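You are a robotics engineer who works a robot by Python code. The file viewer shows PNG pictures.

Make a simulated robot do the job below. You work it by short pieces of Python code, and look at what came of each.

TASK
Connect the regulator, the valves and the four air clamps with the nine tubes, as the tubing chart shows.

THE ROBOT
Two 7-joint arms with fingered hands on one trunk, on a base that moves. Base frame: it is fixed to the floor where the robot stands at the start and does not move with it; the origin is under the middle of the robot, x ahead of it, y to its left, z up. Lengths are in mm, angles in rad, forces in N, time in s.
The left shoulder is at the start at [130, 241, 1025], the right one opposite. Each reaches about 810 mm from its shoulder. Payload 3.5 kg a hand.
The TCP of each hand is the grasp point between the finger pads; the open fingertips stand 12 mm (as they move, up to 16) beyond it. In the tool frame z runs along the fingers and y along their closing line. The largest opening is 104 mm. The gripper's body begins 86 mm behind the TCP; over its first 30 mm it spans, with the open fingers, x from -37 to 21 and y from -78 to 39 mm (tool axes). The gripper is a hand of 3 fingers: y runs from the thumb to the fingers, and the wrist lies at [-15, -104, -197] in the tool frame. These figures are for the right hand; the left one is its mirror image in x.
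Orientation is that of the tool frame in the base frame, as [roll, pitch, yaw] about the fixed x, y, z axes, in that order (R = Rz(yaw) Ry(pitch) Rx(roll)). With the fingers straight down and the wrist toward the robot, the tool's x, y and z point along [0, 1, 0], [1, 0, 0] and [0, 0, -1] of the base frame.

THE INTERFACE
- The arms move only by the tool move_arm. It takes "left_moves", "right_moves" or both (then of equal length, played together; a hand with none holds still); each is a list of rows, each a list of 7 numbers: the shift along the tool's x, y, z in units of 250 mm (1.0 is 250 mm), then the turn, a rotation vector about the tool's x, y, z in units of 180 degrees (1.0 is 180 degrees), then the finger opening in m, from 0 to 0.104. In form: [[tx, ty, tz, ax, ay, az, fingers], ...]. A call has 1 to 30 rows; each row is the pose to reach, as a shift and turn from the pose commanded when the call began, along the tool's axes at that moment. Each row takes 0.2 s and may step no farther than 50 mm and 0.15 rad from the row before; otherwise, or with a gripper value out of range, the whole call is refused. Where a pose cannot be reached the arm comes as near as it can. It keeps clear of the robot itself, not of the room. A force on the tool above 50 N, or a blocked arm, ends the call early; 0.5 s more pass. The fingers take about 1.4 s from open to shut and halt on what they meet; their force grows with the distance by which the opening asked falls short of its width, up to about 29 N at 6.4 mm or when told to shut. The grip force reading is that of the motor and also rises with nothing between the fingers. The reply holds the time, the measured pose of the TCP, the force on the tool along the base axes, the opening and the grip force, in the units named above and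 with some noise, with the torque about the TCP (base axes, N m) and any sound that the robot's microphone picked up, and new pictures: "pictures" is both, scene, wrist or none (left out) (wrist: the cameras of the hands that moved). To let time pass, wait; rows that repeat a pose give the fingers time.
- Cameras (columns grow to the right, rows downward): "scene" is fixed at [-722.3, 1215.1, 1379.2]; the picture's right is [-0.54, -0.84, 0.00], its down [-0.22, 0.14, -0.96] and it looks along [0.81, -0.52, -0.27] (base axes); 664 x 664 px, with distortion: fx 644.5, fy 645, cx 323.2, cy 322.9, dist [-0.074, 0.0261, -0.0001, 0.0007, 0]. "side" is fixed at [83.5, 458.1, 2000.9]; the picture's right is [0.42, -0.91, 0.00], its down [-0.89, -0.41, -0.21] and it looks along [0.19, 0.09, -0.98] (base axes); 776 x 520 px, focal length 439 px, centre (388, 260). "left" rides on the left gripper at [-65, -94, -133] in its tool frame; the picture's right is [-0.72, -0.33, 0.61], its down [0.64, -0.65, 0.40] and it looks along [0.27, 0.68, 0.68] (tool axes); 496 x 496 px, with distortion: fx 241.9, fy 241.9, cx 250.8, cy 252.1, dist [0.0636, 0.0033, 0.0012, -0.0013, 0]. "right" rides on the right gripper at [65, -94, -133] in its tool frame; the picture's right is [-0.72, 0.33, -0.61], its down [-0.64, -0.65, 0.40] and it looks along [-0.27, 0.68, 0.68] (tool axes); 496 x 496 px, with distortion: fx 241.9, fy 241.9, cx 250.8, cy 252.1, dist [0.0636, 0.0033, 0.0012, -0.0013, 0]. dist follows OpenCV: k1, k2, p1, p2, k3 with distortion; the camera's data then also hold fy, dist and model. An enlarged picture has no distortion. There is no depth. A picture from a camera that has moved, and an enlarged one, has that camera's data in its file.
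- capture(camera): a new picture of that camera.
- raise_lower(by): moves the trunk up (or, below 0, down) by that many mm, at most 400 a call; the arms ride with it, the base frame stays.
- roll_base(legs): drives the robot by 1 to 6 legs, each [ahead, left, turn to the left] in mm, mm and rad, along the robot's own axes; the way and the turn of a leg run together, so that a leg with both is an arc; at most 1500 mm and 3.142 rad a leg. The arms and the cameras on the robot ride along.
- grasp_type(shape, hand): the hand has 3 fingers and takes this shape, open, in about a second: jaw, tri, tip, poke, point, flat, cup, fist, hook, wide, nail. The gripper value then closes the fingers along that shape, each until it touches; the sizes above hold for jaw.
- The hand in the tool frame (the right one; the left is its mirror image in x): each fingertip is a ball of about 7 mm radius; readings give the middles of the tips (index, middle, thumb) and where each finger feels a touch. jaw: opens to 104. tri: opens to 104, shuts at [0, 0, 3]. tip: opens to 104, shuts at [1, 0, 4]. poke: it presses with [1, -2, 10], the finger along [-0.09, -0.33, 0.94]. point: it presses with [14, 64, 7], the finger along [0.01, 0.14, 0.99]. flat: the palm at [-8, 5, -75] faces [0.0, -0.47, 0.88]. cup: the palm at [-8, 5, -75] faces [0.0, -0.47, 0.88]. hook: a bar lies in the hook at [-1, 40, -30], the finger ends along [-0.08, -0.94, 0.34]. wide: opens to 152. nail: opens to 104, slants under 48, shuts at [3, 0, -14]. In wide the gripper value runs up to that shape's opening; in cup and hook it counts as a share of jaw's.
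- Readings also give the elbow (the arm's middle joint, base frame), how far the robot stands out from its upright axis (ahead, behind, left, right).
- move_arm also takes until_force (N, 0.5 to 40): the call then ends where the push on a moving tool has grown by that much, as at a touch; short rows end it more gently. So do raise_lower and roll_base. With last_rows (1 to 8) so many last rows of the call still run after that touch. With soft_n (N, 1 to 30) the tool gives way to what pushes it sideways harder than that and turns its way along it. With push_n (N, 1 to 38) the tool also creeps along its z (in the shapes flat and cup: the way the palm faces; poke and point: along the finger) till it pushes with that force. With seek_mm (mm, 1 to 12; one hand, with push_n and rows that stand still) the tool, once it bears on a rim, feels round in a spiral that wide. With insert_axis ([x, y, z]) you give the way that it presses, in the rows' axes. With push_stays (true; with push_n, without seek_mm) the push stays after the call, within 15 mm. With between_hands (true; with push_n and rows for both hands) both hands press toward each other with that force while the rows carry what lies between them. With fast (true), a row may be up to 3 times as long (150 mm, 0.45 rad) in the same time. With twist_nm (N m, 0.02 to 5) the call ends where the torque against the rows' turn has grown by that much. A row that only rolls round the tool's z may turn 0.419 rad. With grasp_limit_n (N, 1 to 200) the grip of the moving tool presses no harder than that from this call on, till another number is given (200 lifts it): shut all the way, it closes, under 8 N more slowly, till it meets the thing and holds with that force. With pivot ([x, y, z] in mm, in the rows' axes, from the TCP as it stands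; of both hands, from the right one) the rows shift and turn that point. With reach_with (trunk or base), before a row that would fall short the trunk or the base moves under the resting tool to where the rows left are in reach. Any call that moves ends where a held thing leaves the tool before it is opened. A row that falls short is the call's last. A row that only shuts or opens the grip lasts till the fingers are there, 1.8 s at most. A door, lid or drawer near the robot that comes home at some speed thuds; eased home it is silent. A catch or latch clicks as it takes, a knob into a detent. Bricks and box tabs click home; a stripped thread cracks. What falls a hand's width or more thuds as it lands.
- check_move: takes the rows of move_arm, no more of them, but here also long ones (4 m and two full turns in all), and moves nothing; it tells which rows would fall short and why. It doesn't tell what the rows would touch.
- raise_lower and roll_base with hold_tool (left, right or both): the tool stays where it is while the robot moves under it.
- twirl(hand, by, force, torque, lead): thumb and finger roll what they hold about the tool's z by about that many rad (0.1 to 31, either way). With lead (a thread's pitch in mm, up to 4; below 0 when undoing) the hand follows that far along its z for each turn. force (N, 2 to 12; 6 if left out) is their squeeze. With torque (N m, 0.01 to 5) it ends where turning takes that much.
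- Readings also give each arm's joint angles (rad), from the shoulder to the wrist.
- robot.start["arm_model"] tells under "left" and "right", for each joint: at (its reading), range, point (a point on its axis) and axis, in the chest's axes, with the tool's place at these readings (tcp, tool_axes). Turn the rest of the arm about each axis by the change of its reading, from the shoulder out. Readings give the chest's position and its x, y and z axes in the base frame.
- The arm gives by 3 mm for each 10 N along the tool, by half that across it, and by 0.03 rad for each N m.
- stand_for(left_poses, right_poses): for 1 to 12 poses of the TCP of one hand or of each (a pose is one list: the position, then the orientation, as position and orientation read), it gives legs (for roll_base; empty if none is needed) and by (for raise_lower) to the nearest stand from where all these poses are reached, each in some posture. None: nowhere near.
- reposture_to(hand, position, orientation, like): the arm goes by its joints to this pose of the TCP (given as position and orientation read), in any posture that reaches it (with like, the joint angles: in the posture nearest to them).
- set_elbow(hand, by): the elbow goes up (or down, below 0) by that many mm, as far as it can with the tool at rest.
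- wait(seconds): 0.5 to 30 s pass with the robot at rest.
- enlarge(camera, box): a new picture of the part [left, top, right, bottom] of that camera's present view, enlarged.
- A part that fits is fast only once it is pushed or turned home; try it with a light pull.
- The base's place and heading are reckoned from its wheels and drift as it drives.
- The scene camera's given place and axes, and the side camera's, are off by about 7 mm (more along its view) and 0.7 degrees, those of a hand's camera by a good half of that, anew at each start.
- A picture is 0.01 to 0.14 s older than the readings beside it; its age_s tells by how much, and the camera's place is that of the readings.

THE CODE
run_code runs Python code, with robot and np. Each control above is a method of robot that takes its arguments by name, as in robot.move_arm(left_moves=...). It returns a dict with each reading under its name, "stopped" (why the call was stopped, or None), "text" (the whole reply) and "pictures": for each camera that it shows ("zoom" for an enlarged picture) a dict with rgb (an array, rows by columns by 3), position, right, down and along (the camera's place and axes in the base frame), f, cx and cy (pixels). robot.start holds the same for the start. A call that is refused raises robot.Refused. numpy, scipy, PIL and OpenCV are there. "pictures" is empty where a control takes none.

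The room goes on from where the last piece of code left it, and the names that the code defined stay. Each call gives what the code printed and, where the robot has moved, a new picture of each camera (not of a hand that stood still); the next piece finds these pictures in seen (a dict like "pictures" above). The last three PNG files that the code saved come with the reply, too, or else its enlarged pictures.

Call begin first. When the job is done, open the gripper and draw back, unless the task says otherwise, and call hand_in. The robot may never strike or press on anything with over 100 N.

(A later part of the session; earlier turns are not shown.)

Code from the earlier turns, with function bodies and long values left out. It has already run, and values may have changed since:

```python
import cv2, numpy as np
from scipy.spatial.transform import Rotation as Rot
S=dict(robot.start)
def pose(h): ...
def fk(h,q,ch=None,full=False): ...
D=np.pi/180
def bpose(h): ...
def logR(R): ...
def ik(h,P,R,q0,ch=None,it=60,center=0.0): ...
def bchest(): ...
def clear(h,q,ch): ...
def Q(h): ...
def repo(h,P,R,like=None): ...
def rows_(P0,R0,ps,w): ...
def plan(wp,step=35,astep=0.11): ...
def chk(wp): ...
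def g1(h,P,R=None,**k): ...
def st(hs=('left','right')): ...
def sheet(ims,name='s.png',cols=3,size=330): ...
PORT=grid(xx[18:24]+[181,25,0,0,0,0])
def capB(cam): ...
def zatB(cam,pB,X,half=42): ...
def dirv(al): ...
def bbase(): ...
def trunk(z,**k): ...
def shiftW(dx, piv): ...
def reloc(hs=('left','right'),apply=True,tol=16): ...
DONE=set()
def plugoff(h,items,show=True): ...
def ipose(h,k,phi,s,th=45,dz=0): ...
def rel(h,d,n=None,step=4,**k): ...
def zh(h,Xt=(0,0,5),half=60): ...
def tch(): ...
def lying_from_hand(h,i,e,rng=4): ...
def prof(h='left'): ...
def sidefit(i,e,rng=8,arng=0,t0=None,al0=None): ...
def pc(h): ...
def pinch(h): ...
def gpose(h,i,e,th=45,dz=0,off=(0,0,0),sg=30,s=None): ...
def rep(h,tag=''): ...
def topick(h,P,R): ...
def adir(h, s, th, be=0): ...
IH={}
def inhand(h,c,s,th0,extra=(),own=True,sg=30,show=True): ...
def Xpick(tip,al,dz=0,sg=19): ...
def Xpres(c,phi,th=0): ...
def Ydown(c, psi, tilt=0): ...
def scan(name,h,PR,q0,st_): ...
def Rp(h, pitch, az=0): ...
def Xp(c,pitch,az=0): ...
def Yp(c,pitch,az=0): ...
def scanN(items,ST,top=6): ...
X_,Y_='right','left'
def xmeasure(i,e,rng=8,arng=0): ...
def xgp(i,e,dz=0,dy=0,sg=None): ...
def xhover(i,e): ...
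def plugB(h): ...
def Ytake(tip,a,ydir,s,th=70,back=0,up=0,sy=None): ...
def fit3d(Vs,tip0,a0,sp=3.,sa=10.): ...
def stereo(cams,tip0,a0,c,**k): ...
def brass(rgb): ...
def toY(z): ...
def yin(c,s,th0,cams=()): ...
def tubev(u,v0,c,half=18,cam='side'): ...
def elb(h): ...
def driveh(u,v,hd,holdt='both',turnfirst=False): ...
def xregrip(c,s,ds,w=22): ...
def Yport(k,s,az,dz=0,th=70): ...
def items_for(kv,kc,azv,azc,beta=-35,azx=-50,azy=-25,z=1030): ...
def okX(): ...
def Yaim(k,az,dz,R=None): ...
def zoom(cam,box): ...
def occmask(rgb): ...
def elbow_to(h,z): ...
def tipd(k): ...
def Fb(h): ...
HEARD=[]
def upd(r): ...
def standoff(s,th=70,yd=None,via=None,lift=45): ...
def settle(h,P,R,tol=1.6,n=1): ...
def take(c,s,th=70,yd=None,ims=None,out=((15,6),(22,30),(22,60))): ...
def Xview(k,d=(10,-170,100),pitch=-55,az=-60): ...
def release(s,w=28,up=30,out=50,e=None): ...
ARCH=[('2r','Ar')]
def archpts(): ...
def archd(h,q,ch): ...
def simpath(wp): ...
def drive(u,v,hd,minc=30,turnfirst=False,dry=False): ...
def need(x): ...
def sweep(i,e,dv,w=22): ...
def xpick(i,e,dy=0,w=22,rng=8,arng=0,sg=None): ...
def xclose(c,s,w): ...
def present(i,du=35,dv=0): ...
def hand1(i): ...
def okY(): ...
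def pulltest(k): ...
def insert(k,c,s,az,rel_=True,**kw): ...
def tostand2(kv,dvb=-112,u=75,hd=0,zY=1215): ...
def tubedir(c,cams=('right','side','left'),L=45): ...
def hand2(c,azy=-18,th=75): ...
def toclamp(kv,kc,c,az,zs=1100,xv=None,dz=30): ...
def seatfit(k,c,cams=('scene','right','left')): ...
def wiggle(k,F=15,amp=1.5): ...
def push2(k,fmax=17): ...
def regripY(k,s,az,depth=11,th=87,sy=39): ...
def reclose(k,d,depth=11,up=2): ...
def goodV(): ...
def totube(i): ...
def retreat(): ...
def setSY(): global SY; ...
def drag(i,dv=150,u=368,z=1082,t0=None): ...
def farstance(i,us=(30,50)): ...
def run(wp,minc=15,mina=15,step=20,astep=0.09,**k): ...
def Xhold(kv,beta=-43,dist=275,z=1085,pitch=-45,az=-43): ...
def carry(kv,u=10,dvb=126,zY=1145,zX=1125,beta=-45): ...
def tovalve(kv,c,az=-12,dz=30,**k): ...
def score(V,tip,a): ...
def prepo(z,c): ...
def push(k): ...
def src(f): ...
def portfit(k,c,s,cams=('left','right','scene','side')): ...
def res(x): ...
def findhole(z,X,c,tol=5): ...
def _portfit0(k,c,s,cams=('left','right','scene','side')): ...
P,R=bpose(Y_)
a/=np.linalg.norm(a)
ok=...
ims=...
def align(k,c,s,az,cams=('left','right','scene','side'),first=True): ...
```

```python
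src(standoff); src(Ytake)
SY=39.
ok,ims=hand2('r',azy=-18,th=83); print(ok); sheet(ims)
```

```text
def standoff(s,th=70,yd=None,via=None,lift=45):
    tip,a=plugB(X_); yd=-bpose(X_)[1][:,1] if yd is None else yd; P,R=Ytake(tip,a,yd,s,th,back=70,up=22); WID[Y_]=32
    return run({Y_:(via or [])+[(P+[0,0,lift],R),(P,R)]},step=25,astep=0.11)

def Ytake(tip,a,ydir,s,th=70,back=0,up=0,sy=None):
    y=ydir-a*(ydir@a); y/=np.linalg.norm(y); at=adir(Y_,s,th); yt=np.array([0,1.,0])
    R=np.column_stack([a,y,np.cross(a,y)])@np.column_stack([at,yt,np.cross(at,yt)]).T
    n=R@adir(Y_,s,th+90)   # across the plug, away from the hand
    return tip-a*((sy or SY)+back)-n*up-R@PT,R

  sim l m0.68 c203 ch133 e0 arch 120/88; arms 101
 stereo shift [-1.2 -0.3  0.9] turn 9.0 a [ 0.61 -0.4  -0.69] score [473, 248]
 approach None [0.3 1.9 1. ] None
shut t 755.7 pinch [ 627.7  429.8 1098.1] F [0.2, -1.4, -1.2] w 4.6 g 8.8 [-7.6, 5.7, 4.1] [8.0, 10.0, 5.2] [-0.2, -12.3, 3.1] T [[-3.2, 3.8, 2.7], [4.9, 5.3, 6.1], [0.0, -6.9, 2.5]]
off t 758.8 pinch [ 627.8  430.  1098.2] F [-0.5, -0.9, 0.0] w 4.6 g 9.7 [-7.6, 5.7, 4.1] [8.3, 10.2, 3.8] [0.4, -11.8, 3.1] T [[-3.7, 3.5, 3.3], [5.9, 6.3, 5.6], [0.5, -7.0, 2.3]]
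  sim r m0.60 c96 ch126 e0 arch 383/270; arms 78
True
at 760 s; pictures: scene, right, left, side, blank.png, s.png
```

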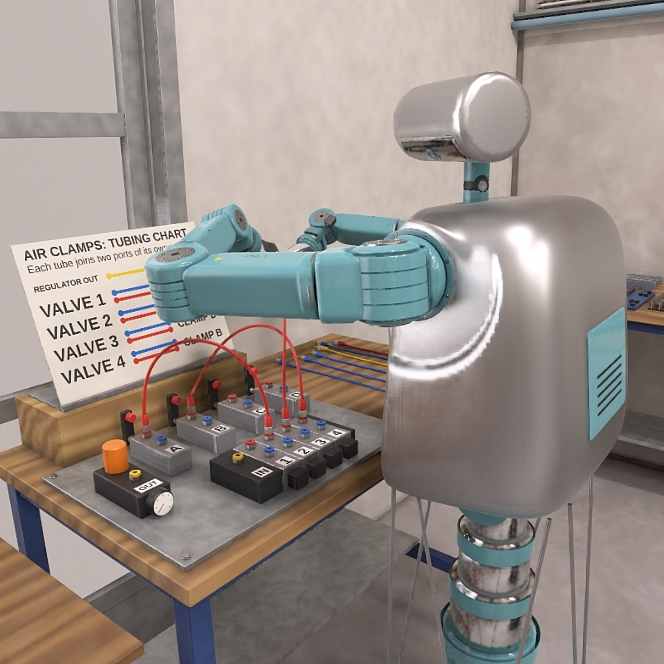

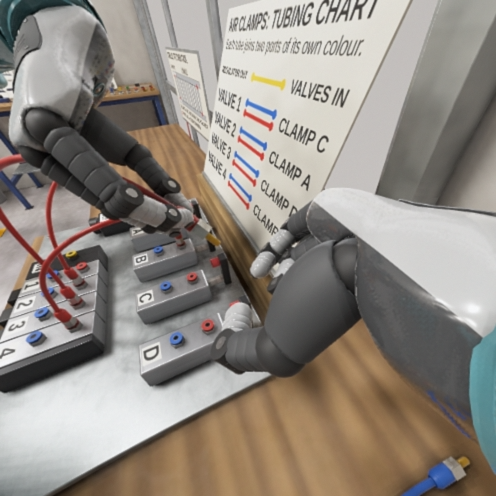

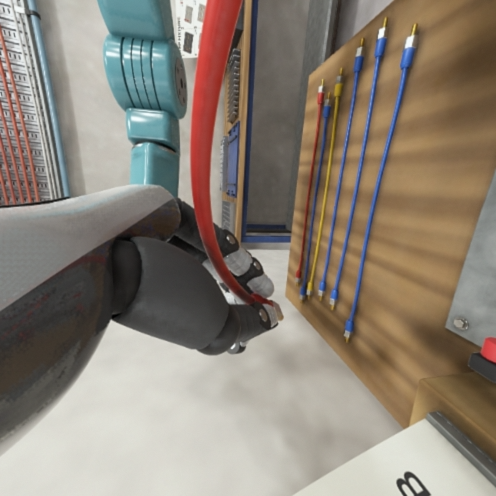

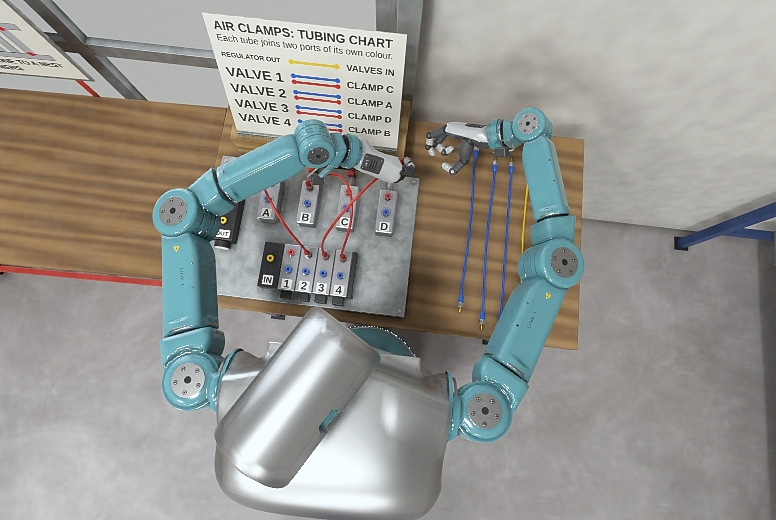

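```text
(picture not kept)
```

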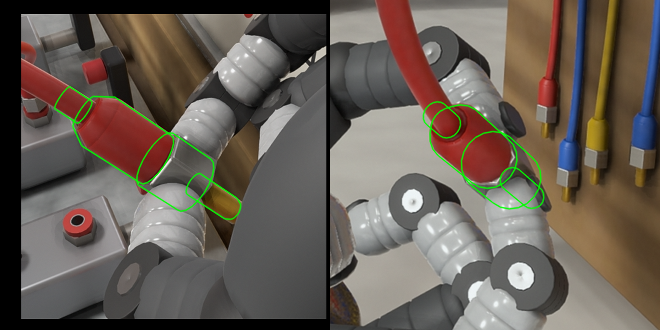

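```python
ims=yin('r',-1,85,cams=('right',)); 
for az in(-25,-10,5,20):
    print(az); P,R=Yaim('Dr',az,30); P2,R2=Yaim('Dr',az,-14); simpath({Y_:[(np.r_[P[:2],1090],R),(P,R),(P2,R2)]})
sheet(ims)
```

```text
inhand left s 36.4 out -0.8 y -0.8 th 85.2 be -2.5 score [197, 39]
-25
  sim l m0.08 c39 ch32 e21 arch 23/37; arms 77
-10
  sim l m0.38 c31 ch66 e0 arch 10/38; arms 66
5
  sim l m0.55 c31 ch88 e0 arch 12/36; arms 64
20
  sim l m0.66 c29 ch101 e0 arch 2/39; arms 64
at 760 s; pictures: blank.png, s.png
```

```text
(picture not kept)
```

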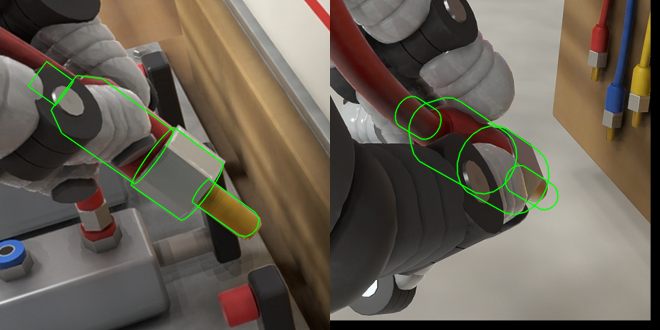

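```python
def toclamp(kv,kc,c,az,zs=1100,xv=None,dz=30):
    y0=pinch(Y_); b0=np.arctan2(*(y0-PORT[kv])[1::-1])/D; b1=np.arctan2(*(PORT[kc]-PORT[kv])[1::-1])/D; P,R=Yaim(kc,az,dz); wps=[]
    if abs(b1-b0)>20:
      for t,dist in((0.35,245),(0.7,232)):
        p=PORT[kv]+dist*dirv(b0+(b1-b0)*t); p[2]=zs; wps.append(Yp(p,20*(1-t)-10*t,-18+(az+18)*t))
    need(run({Y_:wps+[(np.r_[P[:2],zs-10],R)]},mina=0)); elbow_to(Y_,1230); need(okY())
    need(run({Y_:[(P,R)]},step=12,minc=5)); run({X_:[xv or Xview(kc)]}); elbow_to(Y_,1200); rep(Y_)
    return portfit(kc,c,-1)
ims=toclamp('3r','Dr','r',-2); sheet(ims); st()
```

```text
sim l m0.51 c150 ch82 e0 arch 106/66; arms 70
 elbow left [ 431.  743. 1243.]
  sim l m0.52 c71 ch85 e0 arch 47/42; arms 66
  sim r m0.58 c130 ch146 e0 arch 410/296; arms 90
 elbow left [ 433.  742. 1198.]
 t 767.3 pinch [620.  460.6 968.7] F [0.1, 0.5, 0.2] w 6.2 g 10.4 [-8.7, 6.7, 3.0] [7.9, 8.1, 4.0] [0.4, -11.8, 3.1] T [[-3.7, 3.2, 3.0], [6.7, 5.0, 4.6], [1.0, -6.9, 2.0]]
 portfit Dr tip-port [ 5.2 -2.3 28.1] tilt [ 2.5 -3.9] s 38.6 [-0.9 -2.1] [('left', (0.9900000095367432, 0.9, -0.4)), ('right', (0.9599999785423279, -0.5, -0.5)), ('scene', (0.8199999928474426, -0.0, -0.0)), ('side', (0.9100000262260437, 0.0, -0.0))] [70, 197, 326, 106]
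left [620.3 461.8 972.7] F [0.7, -0.3, 0.1] w 6.2 g 9.6 q [ 1.62  0.11 -1.68  0.86  2.24 -1.09 -1.04] m0.51 c70
right [624.9 301.3 993.4] F [0.3, -0.1, 0.3] w 27.3 g 0.0 q [ 1.24  0.82 -1.24  1.13  2.4  -1.06 -0.27] m0.47 c147
at 768 s; pictures: scene, right, left, side, blank.png, s.png
```

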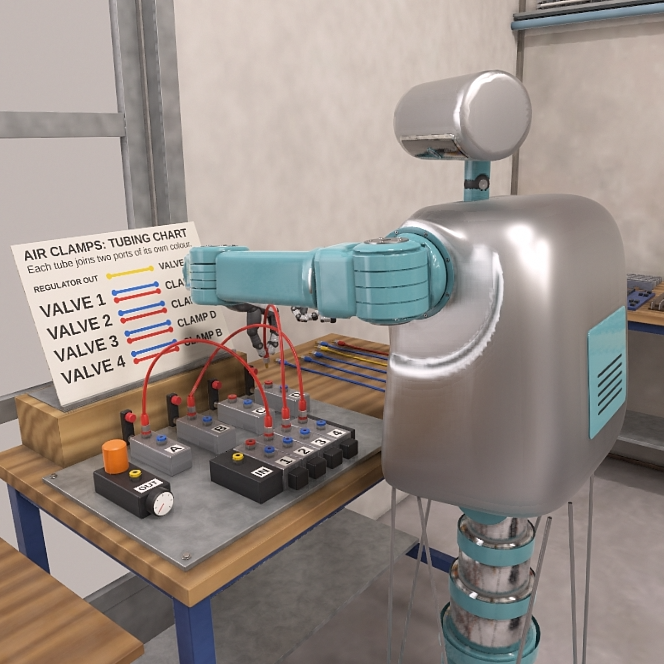

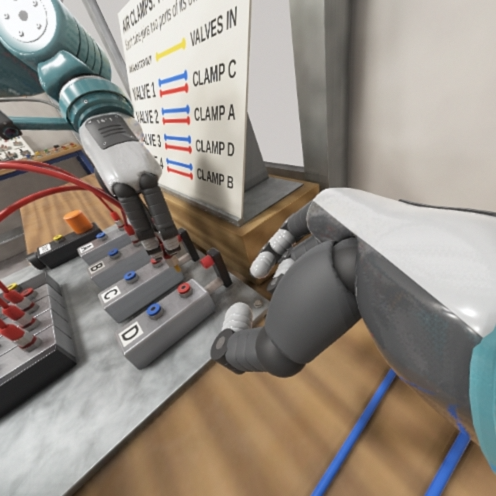

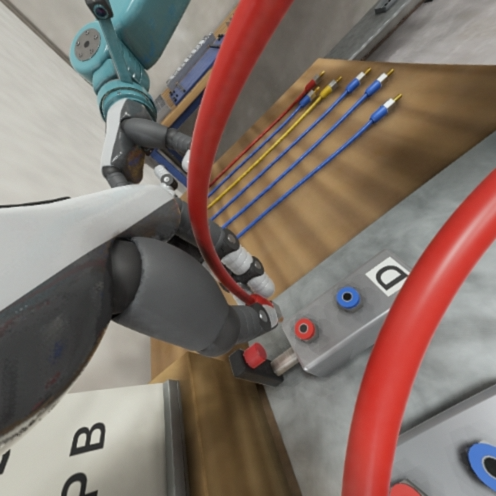

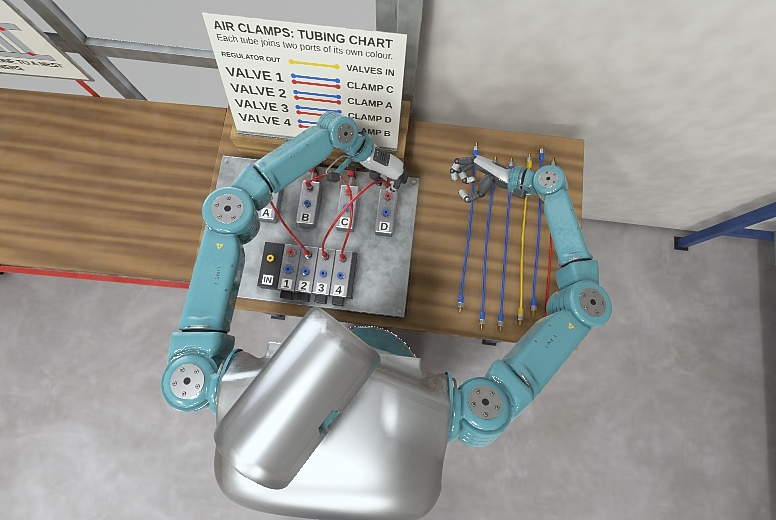

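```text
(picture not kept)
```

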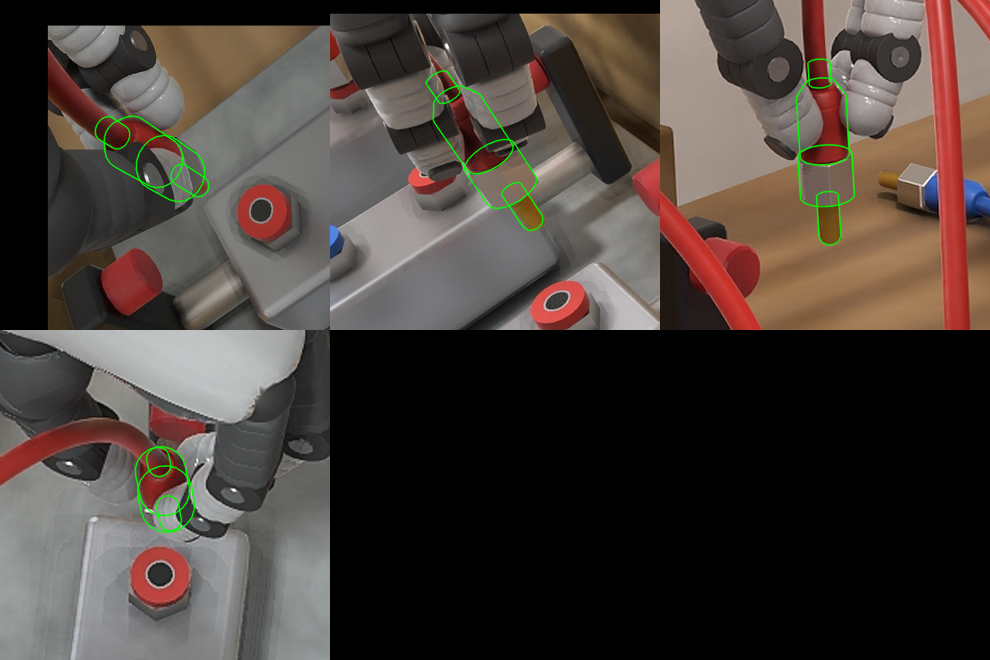

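```python
ok,ims=insert('Dr','r',-1,-2); print(ok); sheet(ims)
```

```text
portfit Dr tip-port [ 2.  -1.7 13.9] tilt [ 1.3 -2.8] s 38.5 [-0.8 -2.1] [('left', (0.9900000095367432, 0.6, -0.4)), ('right', (0.9599999785423279, -0.5, -0.5)), ('scene', (0.8299999833106995, -0.1, -0.0)), ('side', (0.6600000262260437, -0.1, 0.2))] [68, 140, 323, 110]
 portfit Dr tip-port [-0.7 -0.2 14.8] tilt [ 1.2 -3.4] s 38.6 [-0.8 -1.2] [('left', (0.9200000166893005, 0.7, -0.0)), ('right', (0.9599999785423279, -0.6, -0.6)), ('scene', (0.8199999928474426, -0.1, -0.0)), ('side', None)] [66, 140, 321, 107]
 entry None [-1.6 -1.  -3.9] [-0.6 -0.9  1.2]
  HEARD snap
 push depth/N -6/5 -7/3 -9/5 -11/8 -11/11 -12/11 -15/10 -15/12 [-0.4  0.4 11.9] [-0.01, 0.0, -0.03]
 pull -0.1 N, tip depth -5.3
False
at 790 s; pictures: scene, left, side, blank.png, s.png
```

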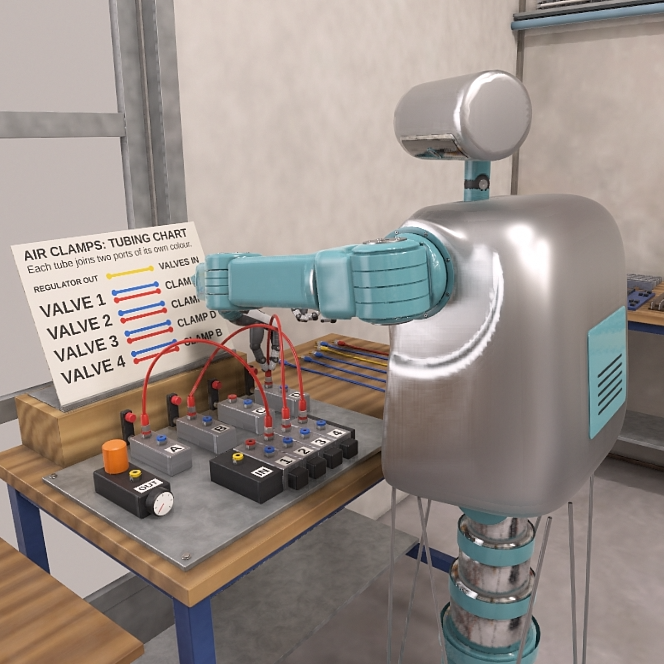

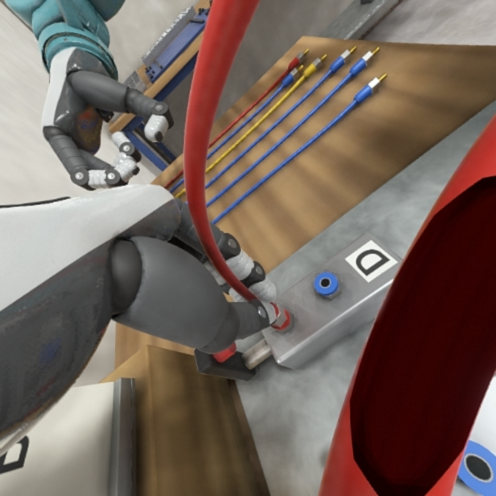

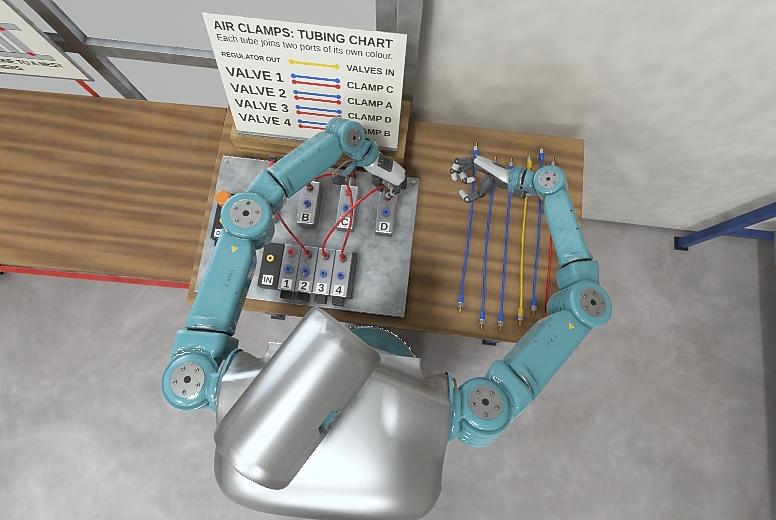

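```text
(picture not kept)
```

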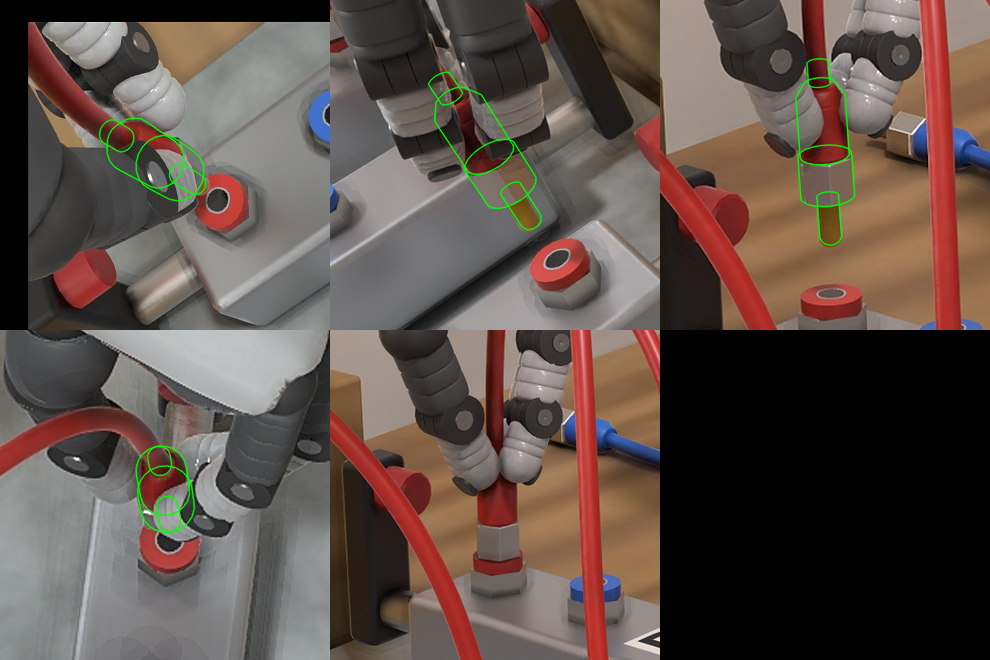

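```python
DONE.add('Dr'); ARCH.append(('3r','Dr')); need(release(-1)); ims=seatfit('Dr','r',('scene','right')); retreat(); ims+=seatfit('3r','r',('scene',)); sheet(ims); st()
```

```text
SHORT left 47.536266006291356 0.003162277541582937 , 0.826, -1.239, 1.134, 2.395, -1.061, -0.267]
right_elbow: [317.0, 156.8, 1135.0]
left joints allow a turn about the tool's z of: [0.0, 0.0]
trunk travel left (down, up): [-317.0, 437.0]
robot x, y, heading: [-76.7, 490.6, 0.33]
stands out: [658.0, 240.0, 305.0, 513.0]
chest position: [-38.4, 503.1, 1224.4]
chest axes: [[0.9409, 0.319, -0.1136], [-0.3211, 0.947, 0.0001], [0.1076, 0.0364, 0.9935]]
Traceback (most recent call last):
  File "code110", line 1, in <module>
    DONE.add('Dr'); ARCH.append(('3r','Dr')); need(release(-1)); ims=seatfit('Dr','r',('scene','right')); retreat(); ims+=seatfit('3r','r',('scene',)); sheet(ims); st()
                                              ~~~~^^^^^^^^^^^^^
  File "code71", line 34, in need
    if not x: raise RuntimeError('step failed')
              ^^^^^^^^^^^^^^^^^^^^^^^^^^^^^^^^^
RuntimeError: step failed
at 794 s; pictures: scene, left, side
```

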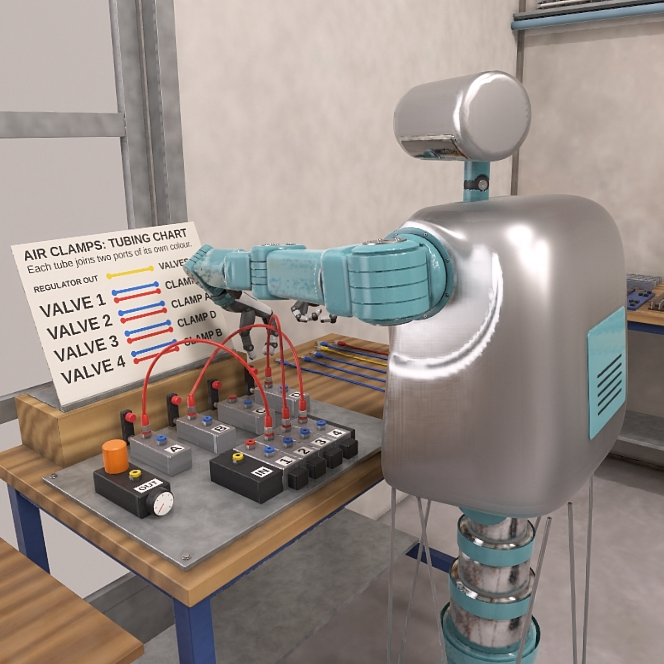

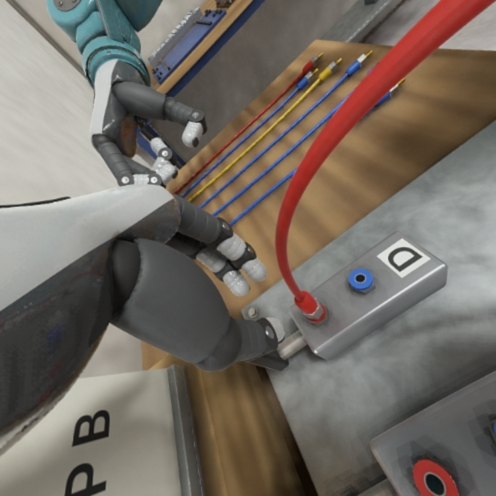

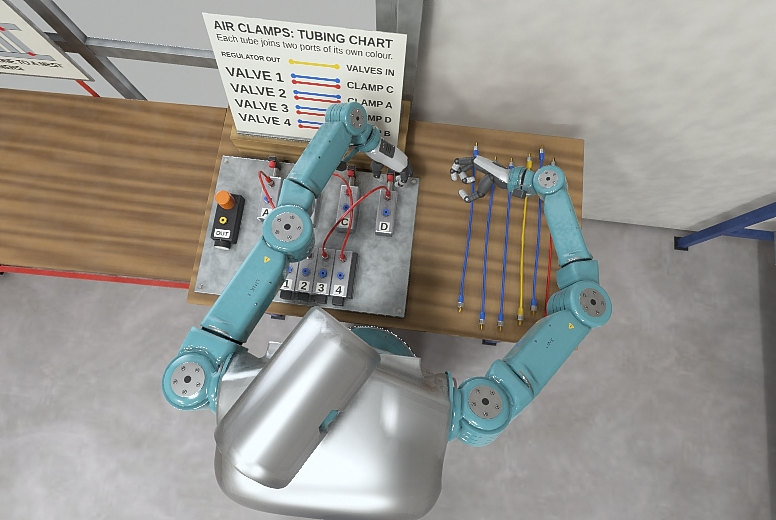

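```python
st(); c=pinch(Y_); print(c, S['left_elbow'])
wp={Y_:[Yp([c[0]-3,c[1]+4,c[2]+45],-2,3),Yp([c[0]-10,c[1]+10,1080],6,8),Yp([c[0]-25,c[1]+15,1150],14,10)]}
simpath(wp); print(chk(wp)['text'][:300])
```

```text
left [639.7 460.  965. ] F [0.3, 0.3, 0.1] w 29.5 g 0.1 q [ 1.58 -0.27 -1.66  0.1   2.26 -1.4  -1.31] m0.06 c58
right [625.6 301.  990.8] F [0.4, -0.1, 0.1] w 27.3 g 0.0 q [ 1.25  0.83 -1.24  1.13  2.4  -1.06 -0.27] m0.47 c148
[639.15 458.96 960.85] [203.6, 726.0, 1187.0]
  sim l m0.02 c100 ch16 e471 arch 65/5; arms 117
left hand would fall short: row 1, 2, 3 (row 1: joint 4 at its end (1 is at the shoulder); short by 61.0 mm and 0.157 rad; another posture of the arm reaches the last pose; with reach_with the robot looks for a place from which the rows are in reach)
left fingertips at the last pose, as now bent (ba
at 794 s; pictures: scene, side
```

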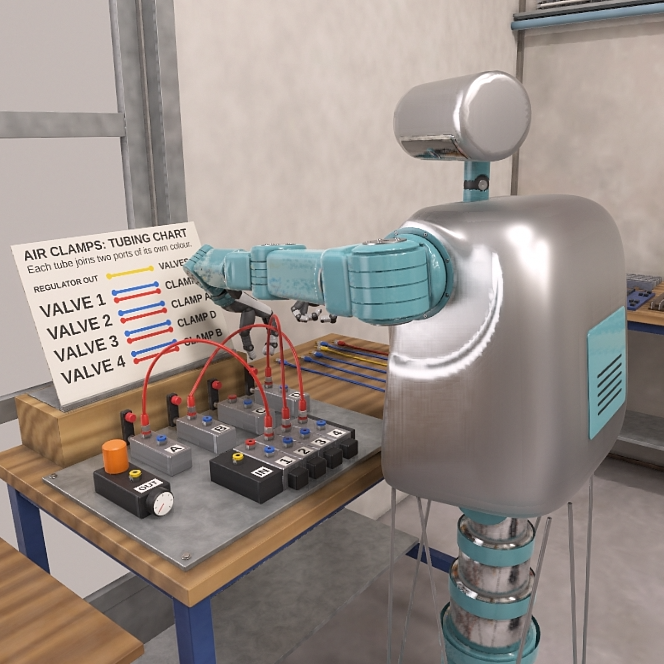

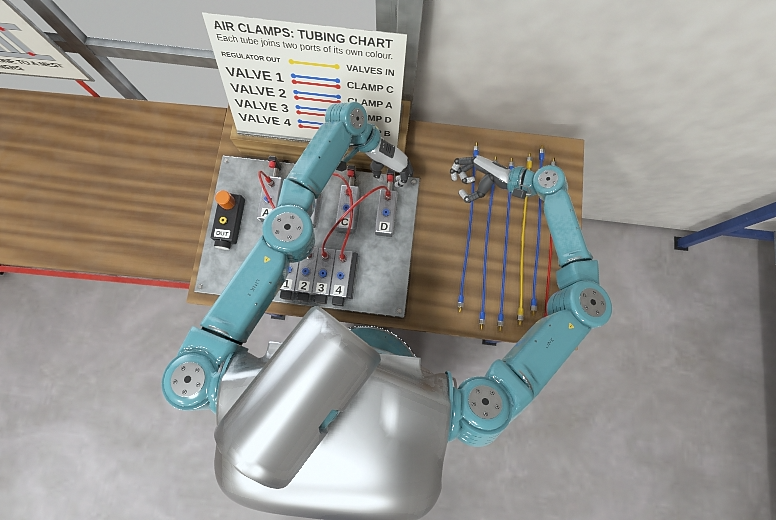

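```python
print(robot.check_move(left_moves=[[0,0,0,0,0,0,0.03]])['text']); print(S['left_fingertips'], pose(Y_))
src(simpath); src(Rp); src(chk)
for p in (-5,0,5,10,15,20): print(p, (bpose(Y_)[1].T@Rp('left',p,-2)).round(2)[2])
```

```text
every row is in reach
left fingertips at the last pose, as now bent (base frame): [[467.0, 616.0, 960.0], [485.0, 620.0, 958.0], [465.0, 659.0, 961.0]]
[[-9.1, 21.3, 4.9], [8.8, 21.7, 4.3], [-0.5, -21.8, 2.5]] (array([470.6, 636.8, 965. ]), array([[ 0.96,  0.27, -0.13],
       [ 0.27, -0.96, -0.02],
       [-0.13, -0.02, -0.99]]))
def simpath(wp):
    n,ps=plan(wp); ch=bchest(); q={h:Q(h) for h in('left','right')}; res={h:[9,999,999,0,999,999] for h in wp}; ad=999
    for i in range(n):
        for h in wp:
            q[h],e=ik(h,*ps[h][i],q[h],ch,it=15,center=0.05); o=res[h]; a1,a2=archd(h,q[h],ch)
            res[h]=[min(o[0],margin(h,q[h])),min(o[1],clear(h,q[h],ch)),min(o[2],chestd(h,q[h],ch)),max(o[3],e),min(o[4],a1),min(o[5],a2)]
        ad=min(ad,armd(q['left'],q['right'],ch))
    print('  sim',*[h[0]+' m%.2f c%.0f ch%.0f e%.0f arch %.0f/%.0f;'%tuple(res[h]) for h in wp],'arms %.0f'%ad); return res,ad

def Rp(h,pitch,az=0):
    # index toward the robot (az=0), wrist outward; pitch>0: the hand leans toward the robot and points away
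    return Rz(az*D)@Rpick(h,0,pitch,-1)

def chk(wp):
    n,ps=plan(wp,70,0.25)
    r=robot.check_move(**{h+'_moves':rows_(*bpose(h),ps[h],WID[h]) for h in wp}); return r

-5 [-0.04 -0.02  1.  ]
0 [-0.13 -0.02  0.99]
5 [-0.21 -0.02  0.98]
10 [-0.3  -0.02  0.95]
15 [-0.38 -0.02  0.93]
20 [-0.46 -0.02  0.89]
at 794 s; pictures: scene, side
```

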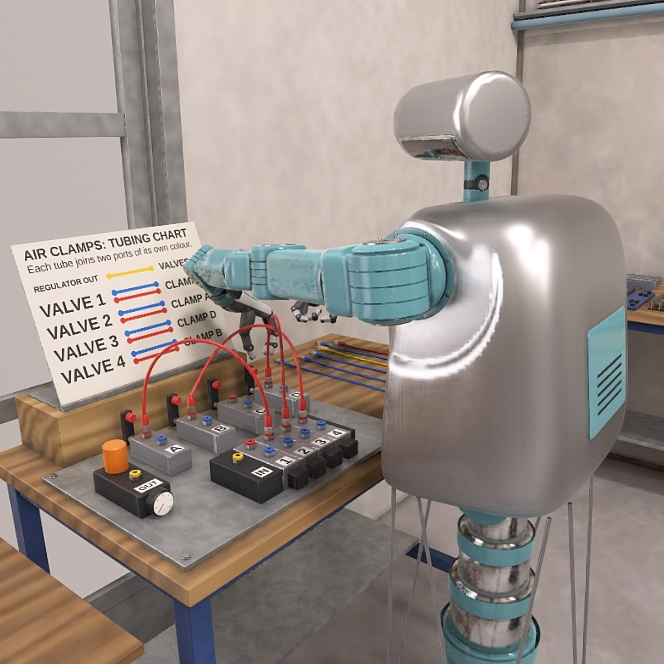

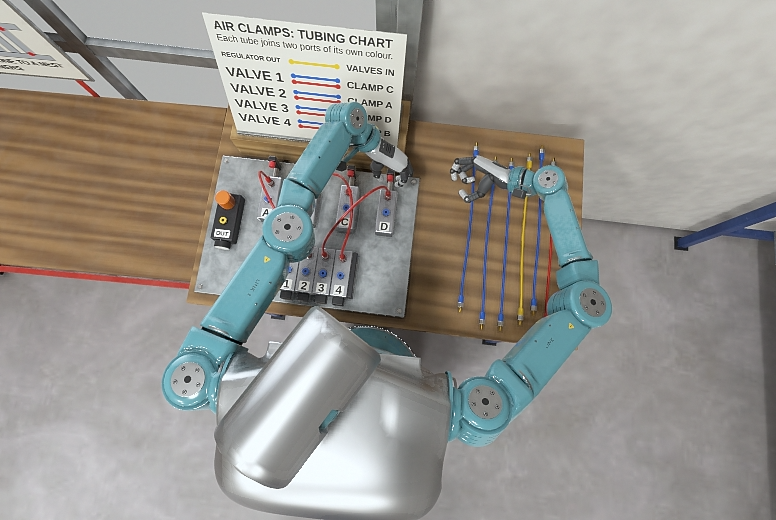

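```python
c=pinch(Y_)
for p,az,dz in ((-5,-2,0),(-2,-2,3),(2,-2,8),(6,0,20),(-7,5,0),(0,10,20)):
    wp={Y_:[Yp(c+[0,0,dz],p,az)]}; n,ps=plan(wp,8,0.02); print(p,az,dz,n,robot.check_move(left_moves=rows_(*bpose(Y_),ps[Y_],30))['text'].split('\n')[0][:250])
```

```text
-5 -2 0 3 every row is in reach
-2 -2 3 5 left hand would fall short: row 4, 5 (row 4: joint 4 at its end (1 is at the shoulder); short by 3.0 mm and 0.052 rad; another posture of the arm reaches the last pose; with reach_with the robot looks for a place from which the rows are in reach)
2 -2 8 9 left hand would fall short: row 3, 4, 5, 6, 7, 8, 9 (row 3: joint 4 at its end (1 is at the shoulder); short by 3.0 mm and 0.035 rad; another posture of the arm reaches the last pose; with reach_with the robot looks for a place from which the rows ar
6 0 20 12 left hand would fall short: row 3, 4, 5, 6, 7, 8, 9, 10, 11, 12 (row 3: joint 4 at its end (1 is at the shoulder); short by 4.0 mm and 0.035 rad; another posture of the arm reaches the last pose; with reach_with the robot looks for a place from which
-7 5 0 7 left hand would fall short: row 6, 7 (row 6: joint 4 at its end (1 is at the shoulder); short by 3.0 mm and 0.052 rad; another posture of the arm reaches the last pose; with reach_with the robot looks for a place from which the rows are in reach)
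0 10 20 13 left hand would fall short: row 3, 4, 5, 6, 7, 8, 9, 10, 11, 12, 13 (row 3: joint 4 at its end (1 is at the shoulder); short by 4.0 mm and 0.035 rad; another posture of the arm reaches the last pose; with reach_with the robot looks for a place from w
at 794 s; pictures: scene, side
```

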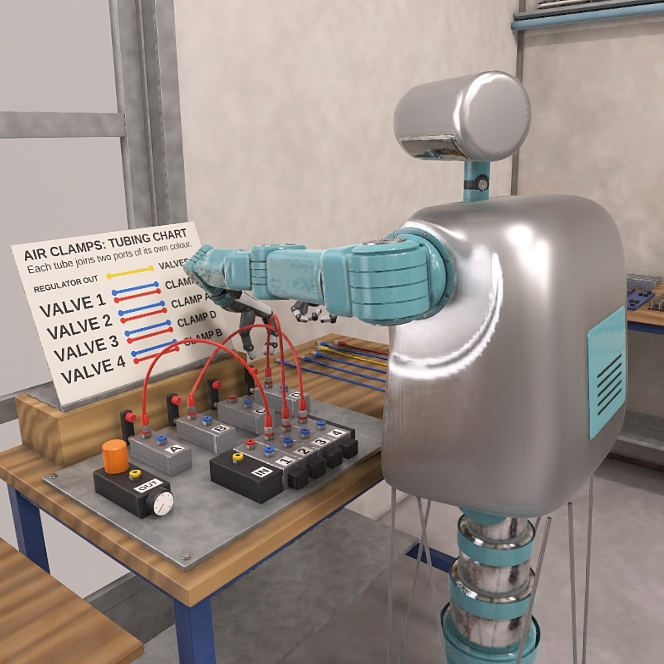

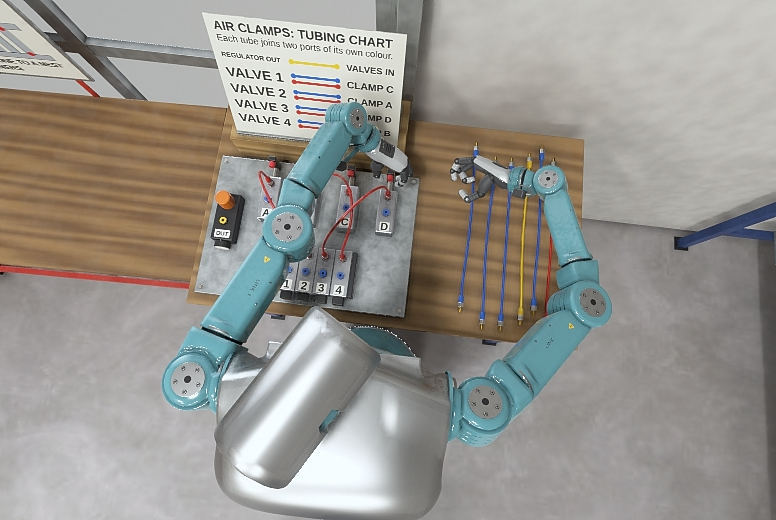

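```python
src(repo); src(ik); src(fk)
ch=bchest(); P,R=Yp([636,463,1015],2,2); q1,e=ik(Y_,P,R,np.array([1.62,0.11,-1.68,0.86,2.24,-1.09,-1.04]),ch); print(q1.round(2),e)
q0=Q(Y_)
for t in np.linspace(0,1,9):
    q=q0+(q1-q0)*t; print(t,np.round(fk(Y_,q,ch)[0]),round(clear(Y_,q,ch)),np.round(archd(Y_,q,ch)))
```

```text
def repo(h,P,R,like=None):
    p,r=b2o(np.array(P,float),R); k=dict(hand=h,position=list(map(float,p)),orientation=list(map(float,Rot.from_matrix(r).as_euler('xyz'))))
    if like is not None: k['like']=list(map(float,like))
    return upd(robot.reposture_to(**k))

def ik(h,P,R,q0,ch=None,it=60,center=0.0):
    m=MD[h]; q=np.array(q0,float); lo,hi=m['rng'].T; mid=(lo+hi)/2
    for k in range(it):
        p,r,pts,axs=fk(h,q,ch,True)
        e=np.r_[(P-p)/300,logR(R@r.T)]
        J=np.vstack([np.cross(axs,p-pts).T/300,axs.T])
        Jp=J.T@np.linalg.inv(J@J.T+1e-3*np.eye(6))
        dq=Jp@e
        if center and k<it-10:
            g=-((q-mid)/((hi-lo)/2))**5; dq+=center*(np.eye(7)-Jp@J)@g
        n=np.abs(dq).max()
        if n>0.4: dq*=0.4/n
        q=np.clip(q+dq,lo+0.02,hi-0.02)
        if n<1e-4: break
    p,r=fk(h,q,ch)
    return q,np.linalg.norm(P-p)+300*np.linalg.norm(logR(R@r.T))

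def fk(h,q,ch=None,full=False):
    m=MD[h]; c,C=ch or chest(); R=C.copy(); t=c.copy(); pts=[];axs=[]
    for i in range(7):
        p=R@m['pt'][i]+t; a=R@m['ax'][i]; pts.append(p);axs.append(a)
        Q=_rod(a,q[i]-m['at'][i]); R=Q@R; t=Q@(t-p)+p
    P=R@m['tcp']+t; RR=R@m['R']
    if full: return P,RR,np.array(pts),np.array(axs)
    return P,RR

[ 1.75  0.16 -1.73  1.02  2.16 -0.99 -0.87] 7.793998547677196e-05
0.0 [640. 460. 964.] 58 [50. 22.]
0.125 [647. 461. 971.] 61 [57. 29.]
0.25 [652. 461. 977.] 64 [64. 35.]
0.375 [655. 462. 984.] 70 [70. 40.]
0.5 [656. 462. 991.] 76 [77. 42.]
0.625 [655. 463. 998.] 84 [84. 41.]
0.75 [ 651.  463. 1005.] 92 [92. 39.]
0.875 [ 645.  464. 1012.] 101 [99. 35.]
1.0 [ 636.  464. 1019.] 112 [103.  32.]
at 794 s; pictures: none, as the robot has not moved
```

```python
r=repo(Y_,P,R,like=q1); print(r['stopped']); st(); ims=seatfit('Dr','r',('scene','right')); retreat(); ims+=seatfit('3r','r',('scene',)); sheet(ims); st()
```

```text
None
left [ 636.2  463.5 1020. ] F [0.3, 0.4, -0.2] w 29.5 g 0.1 q [ 1.72  0.17 -1.66  1.03  2.08 -1.02 -0.84] m0.57 c112
right [625.2 301.  991.2] F [0.3, 0.1, -0.4] w 27.3 g 0.0 q [ 1.25  0.83 -1.24  1.14  2.4  -1.06 -0.27] m0.47 c148
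  sim l m0.59 c120 ch92 e0 arch 123/43; r m0.54 c166 ch169 e0 arch 339/181; arms 128
  sim l m0.38 c189 ch110 e0 arch 209/117; r m0.55 c222 ch174 e0 arch 386/221; arms 154
 elbow left [ 370.  902. 1297.]
left [ 542.8  658.1 1183.3] F [0.2, -0.9, -0.5] w 29.5 g 0.1 q [ 1.99  0.68 -1.52  1.35  2.35 -1.57 -0.95] m0.43 c246
right [ 484.1  257.  1126.6] F [1.6, -0.3, -0.6] w 27.3 g 0.1 q [ 1.67  1.14 -1.2   1.89  2.12 -1.44 -0.73] m0.57 c286
at 800 s; pictures: scene, right, left, side, blank.png, s.png
```

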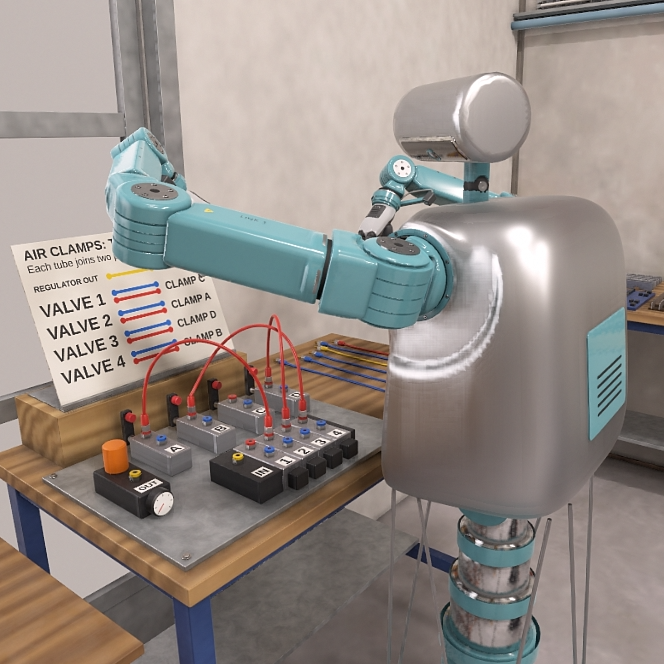

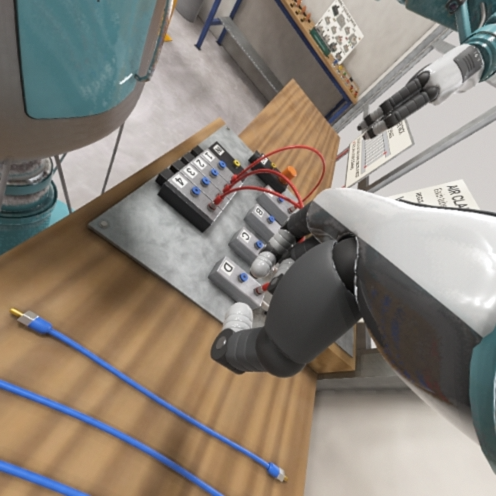

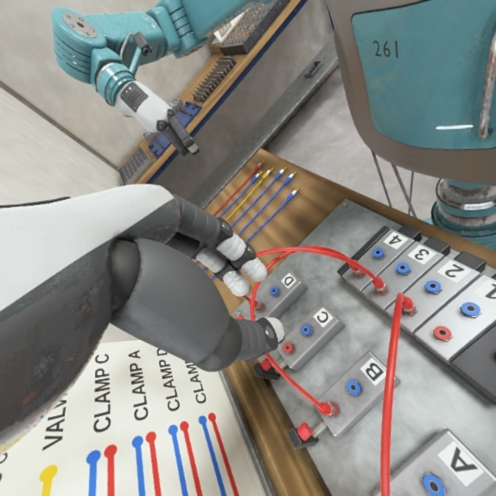

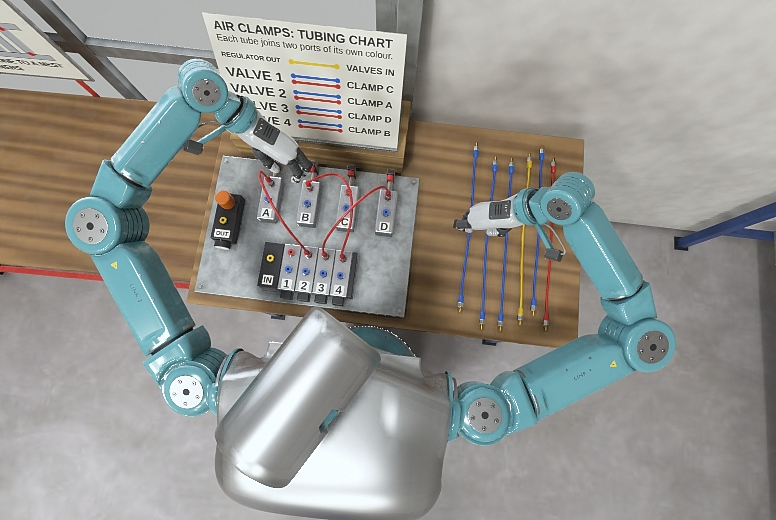

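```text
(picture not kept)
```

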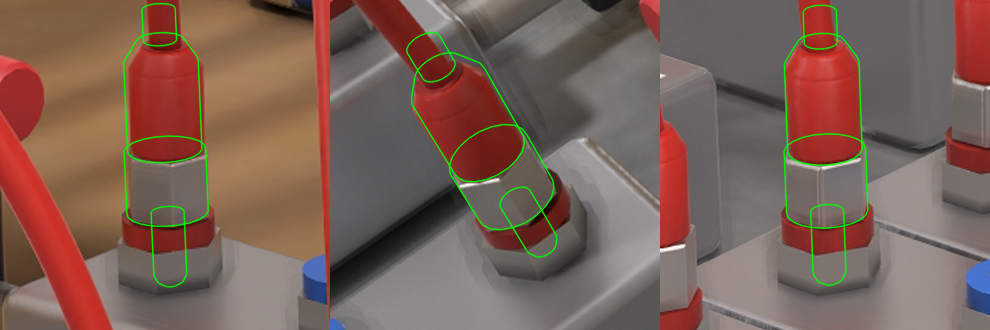

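```python
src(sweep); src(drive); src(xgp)
totube(7); ims=[]
for i in range(2,8):
    for e in 'nf': ims.append(sidefit(i,e,8,6))
sheet(ims)
```

```text
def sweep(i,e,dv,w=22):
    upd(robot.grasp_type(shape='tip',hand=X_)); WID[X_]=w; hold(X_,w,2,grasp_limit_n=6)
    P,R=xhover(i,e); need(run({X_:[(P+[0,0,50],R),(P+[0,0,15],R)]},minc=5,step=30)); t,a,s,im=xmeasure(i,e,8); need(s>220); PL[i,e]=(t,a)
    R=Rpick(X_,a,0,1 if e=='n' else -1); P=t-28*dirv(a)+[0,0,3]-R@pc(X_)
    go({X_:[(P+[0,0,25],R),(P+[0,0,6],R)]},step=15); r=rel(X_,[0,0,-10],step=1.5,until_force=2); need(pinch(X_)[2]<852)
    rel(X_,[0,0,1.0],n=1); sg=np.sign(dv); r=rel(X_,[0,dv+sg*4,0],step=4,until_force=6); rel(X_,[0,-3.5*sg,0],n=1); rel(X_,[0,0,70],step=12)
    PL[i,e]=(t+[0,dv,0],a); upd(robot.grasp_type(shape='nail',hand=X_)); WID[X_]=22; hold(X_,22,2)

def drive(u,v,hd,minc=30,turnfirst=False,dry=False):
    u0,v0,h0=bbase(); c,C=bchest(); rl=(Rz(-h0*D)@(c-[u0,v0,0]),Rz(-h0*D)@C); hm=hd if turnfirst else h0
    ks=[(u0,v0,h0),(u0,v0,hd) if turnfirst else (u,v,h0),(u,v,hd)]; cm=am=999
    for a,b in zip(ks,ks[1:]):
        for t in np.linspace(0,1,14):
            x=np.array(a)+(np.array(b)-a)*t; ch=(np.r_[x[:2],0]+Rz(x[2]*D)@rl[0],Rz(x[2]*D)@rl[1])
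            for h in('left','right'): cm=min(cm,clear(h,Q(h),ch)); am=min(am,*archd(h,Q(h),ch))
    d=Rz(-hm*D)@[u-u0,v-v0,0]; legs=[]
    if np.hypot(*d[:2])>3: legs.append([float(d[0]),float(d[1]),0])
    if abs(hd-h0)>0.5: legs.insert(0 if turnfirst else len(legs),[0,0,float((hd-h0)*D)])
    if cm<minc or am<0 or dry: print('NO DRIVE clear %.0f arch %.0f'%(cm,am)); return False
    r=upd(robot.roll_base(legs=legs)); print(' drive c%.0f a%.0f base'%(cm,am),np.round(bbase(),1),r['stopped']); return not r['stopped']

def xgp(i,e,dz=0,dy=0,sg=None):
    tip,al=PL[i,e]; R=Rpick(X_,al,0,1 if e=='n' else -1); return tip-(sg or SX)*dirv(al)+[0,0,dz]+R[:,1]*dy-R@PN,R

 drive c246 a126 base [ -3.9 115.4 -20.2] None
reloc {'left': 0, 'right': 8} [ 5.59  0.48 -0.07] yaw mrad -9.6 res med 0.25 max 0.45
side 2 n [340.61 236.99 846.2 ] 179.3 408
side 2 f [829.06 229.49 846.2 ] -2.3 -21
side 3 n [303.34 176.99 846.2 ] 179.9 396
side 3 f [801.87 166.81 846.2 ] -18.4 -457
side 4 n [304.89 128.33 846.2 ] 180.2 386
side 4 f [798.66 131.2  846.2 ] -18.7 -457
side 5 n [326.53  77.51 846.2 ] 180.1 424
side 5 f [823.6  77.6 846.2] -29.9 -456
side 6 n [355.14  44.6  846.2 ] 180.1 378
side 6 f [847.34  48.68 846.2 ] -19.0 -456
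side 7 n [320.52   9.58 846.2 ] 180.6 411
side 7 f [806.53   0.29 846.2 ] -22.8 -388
at 803 s; pictures: scene, right, left, side, blank.png, s.png
```

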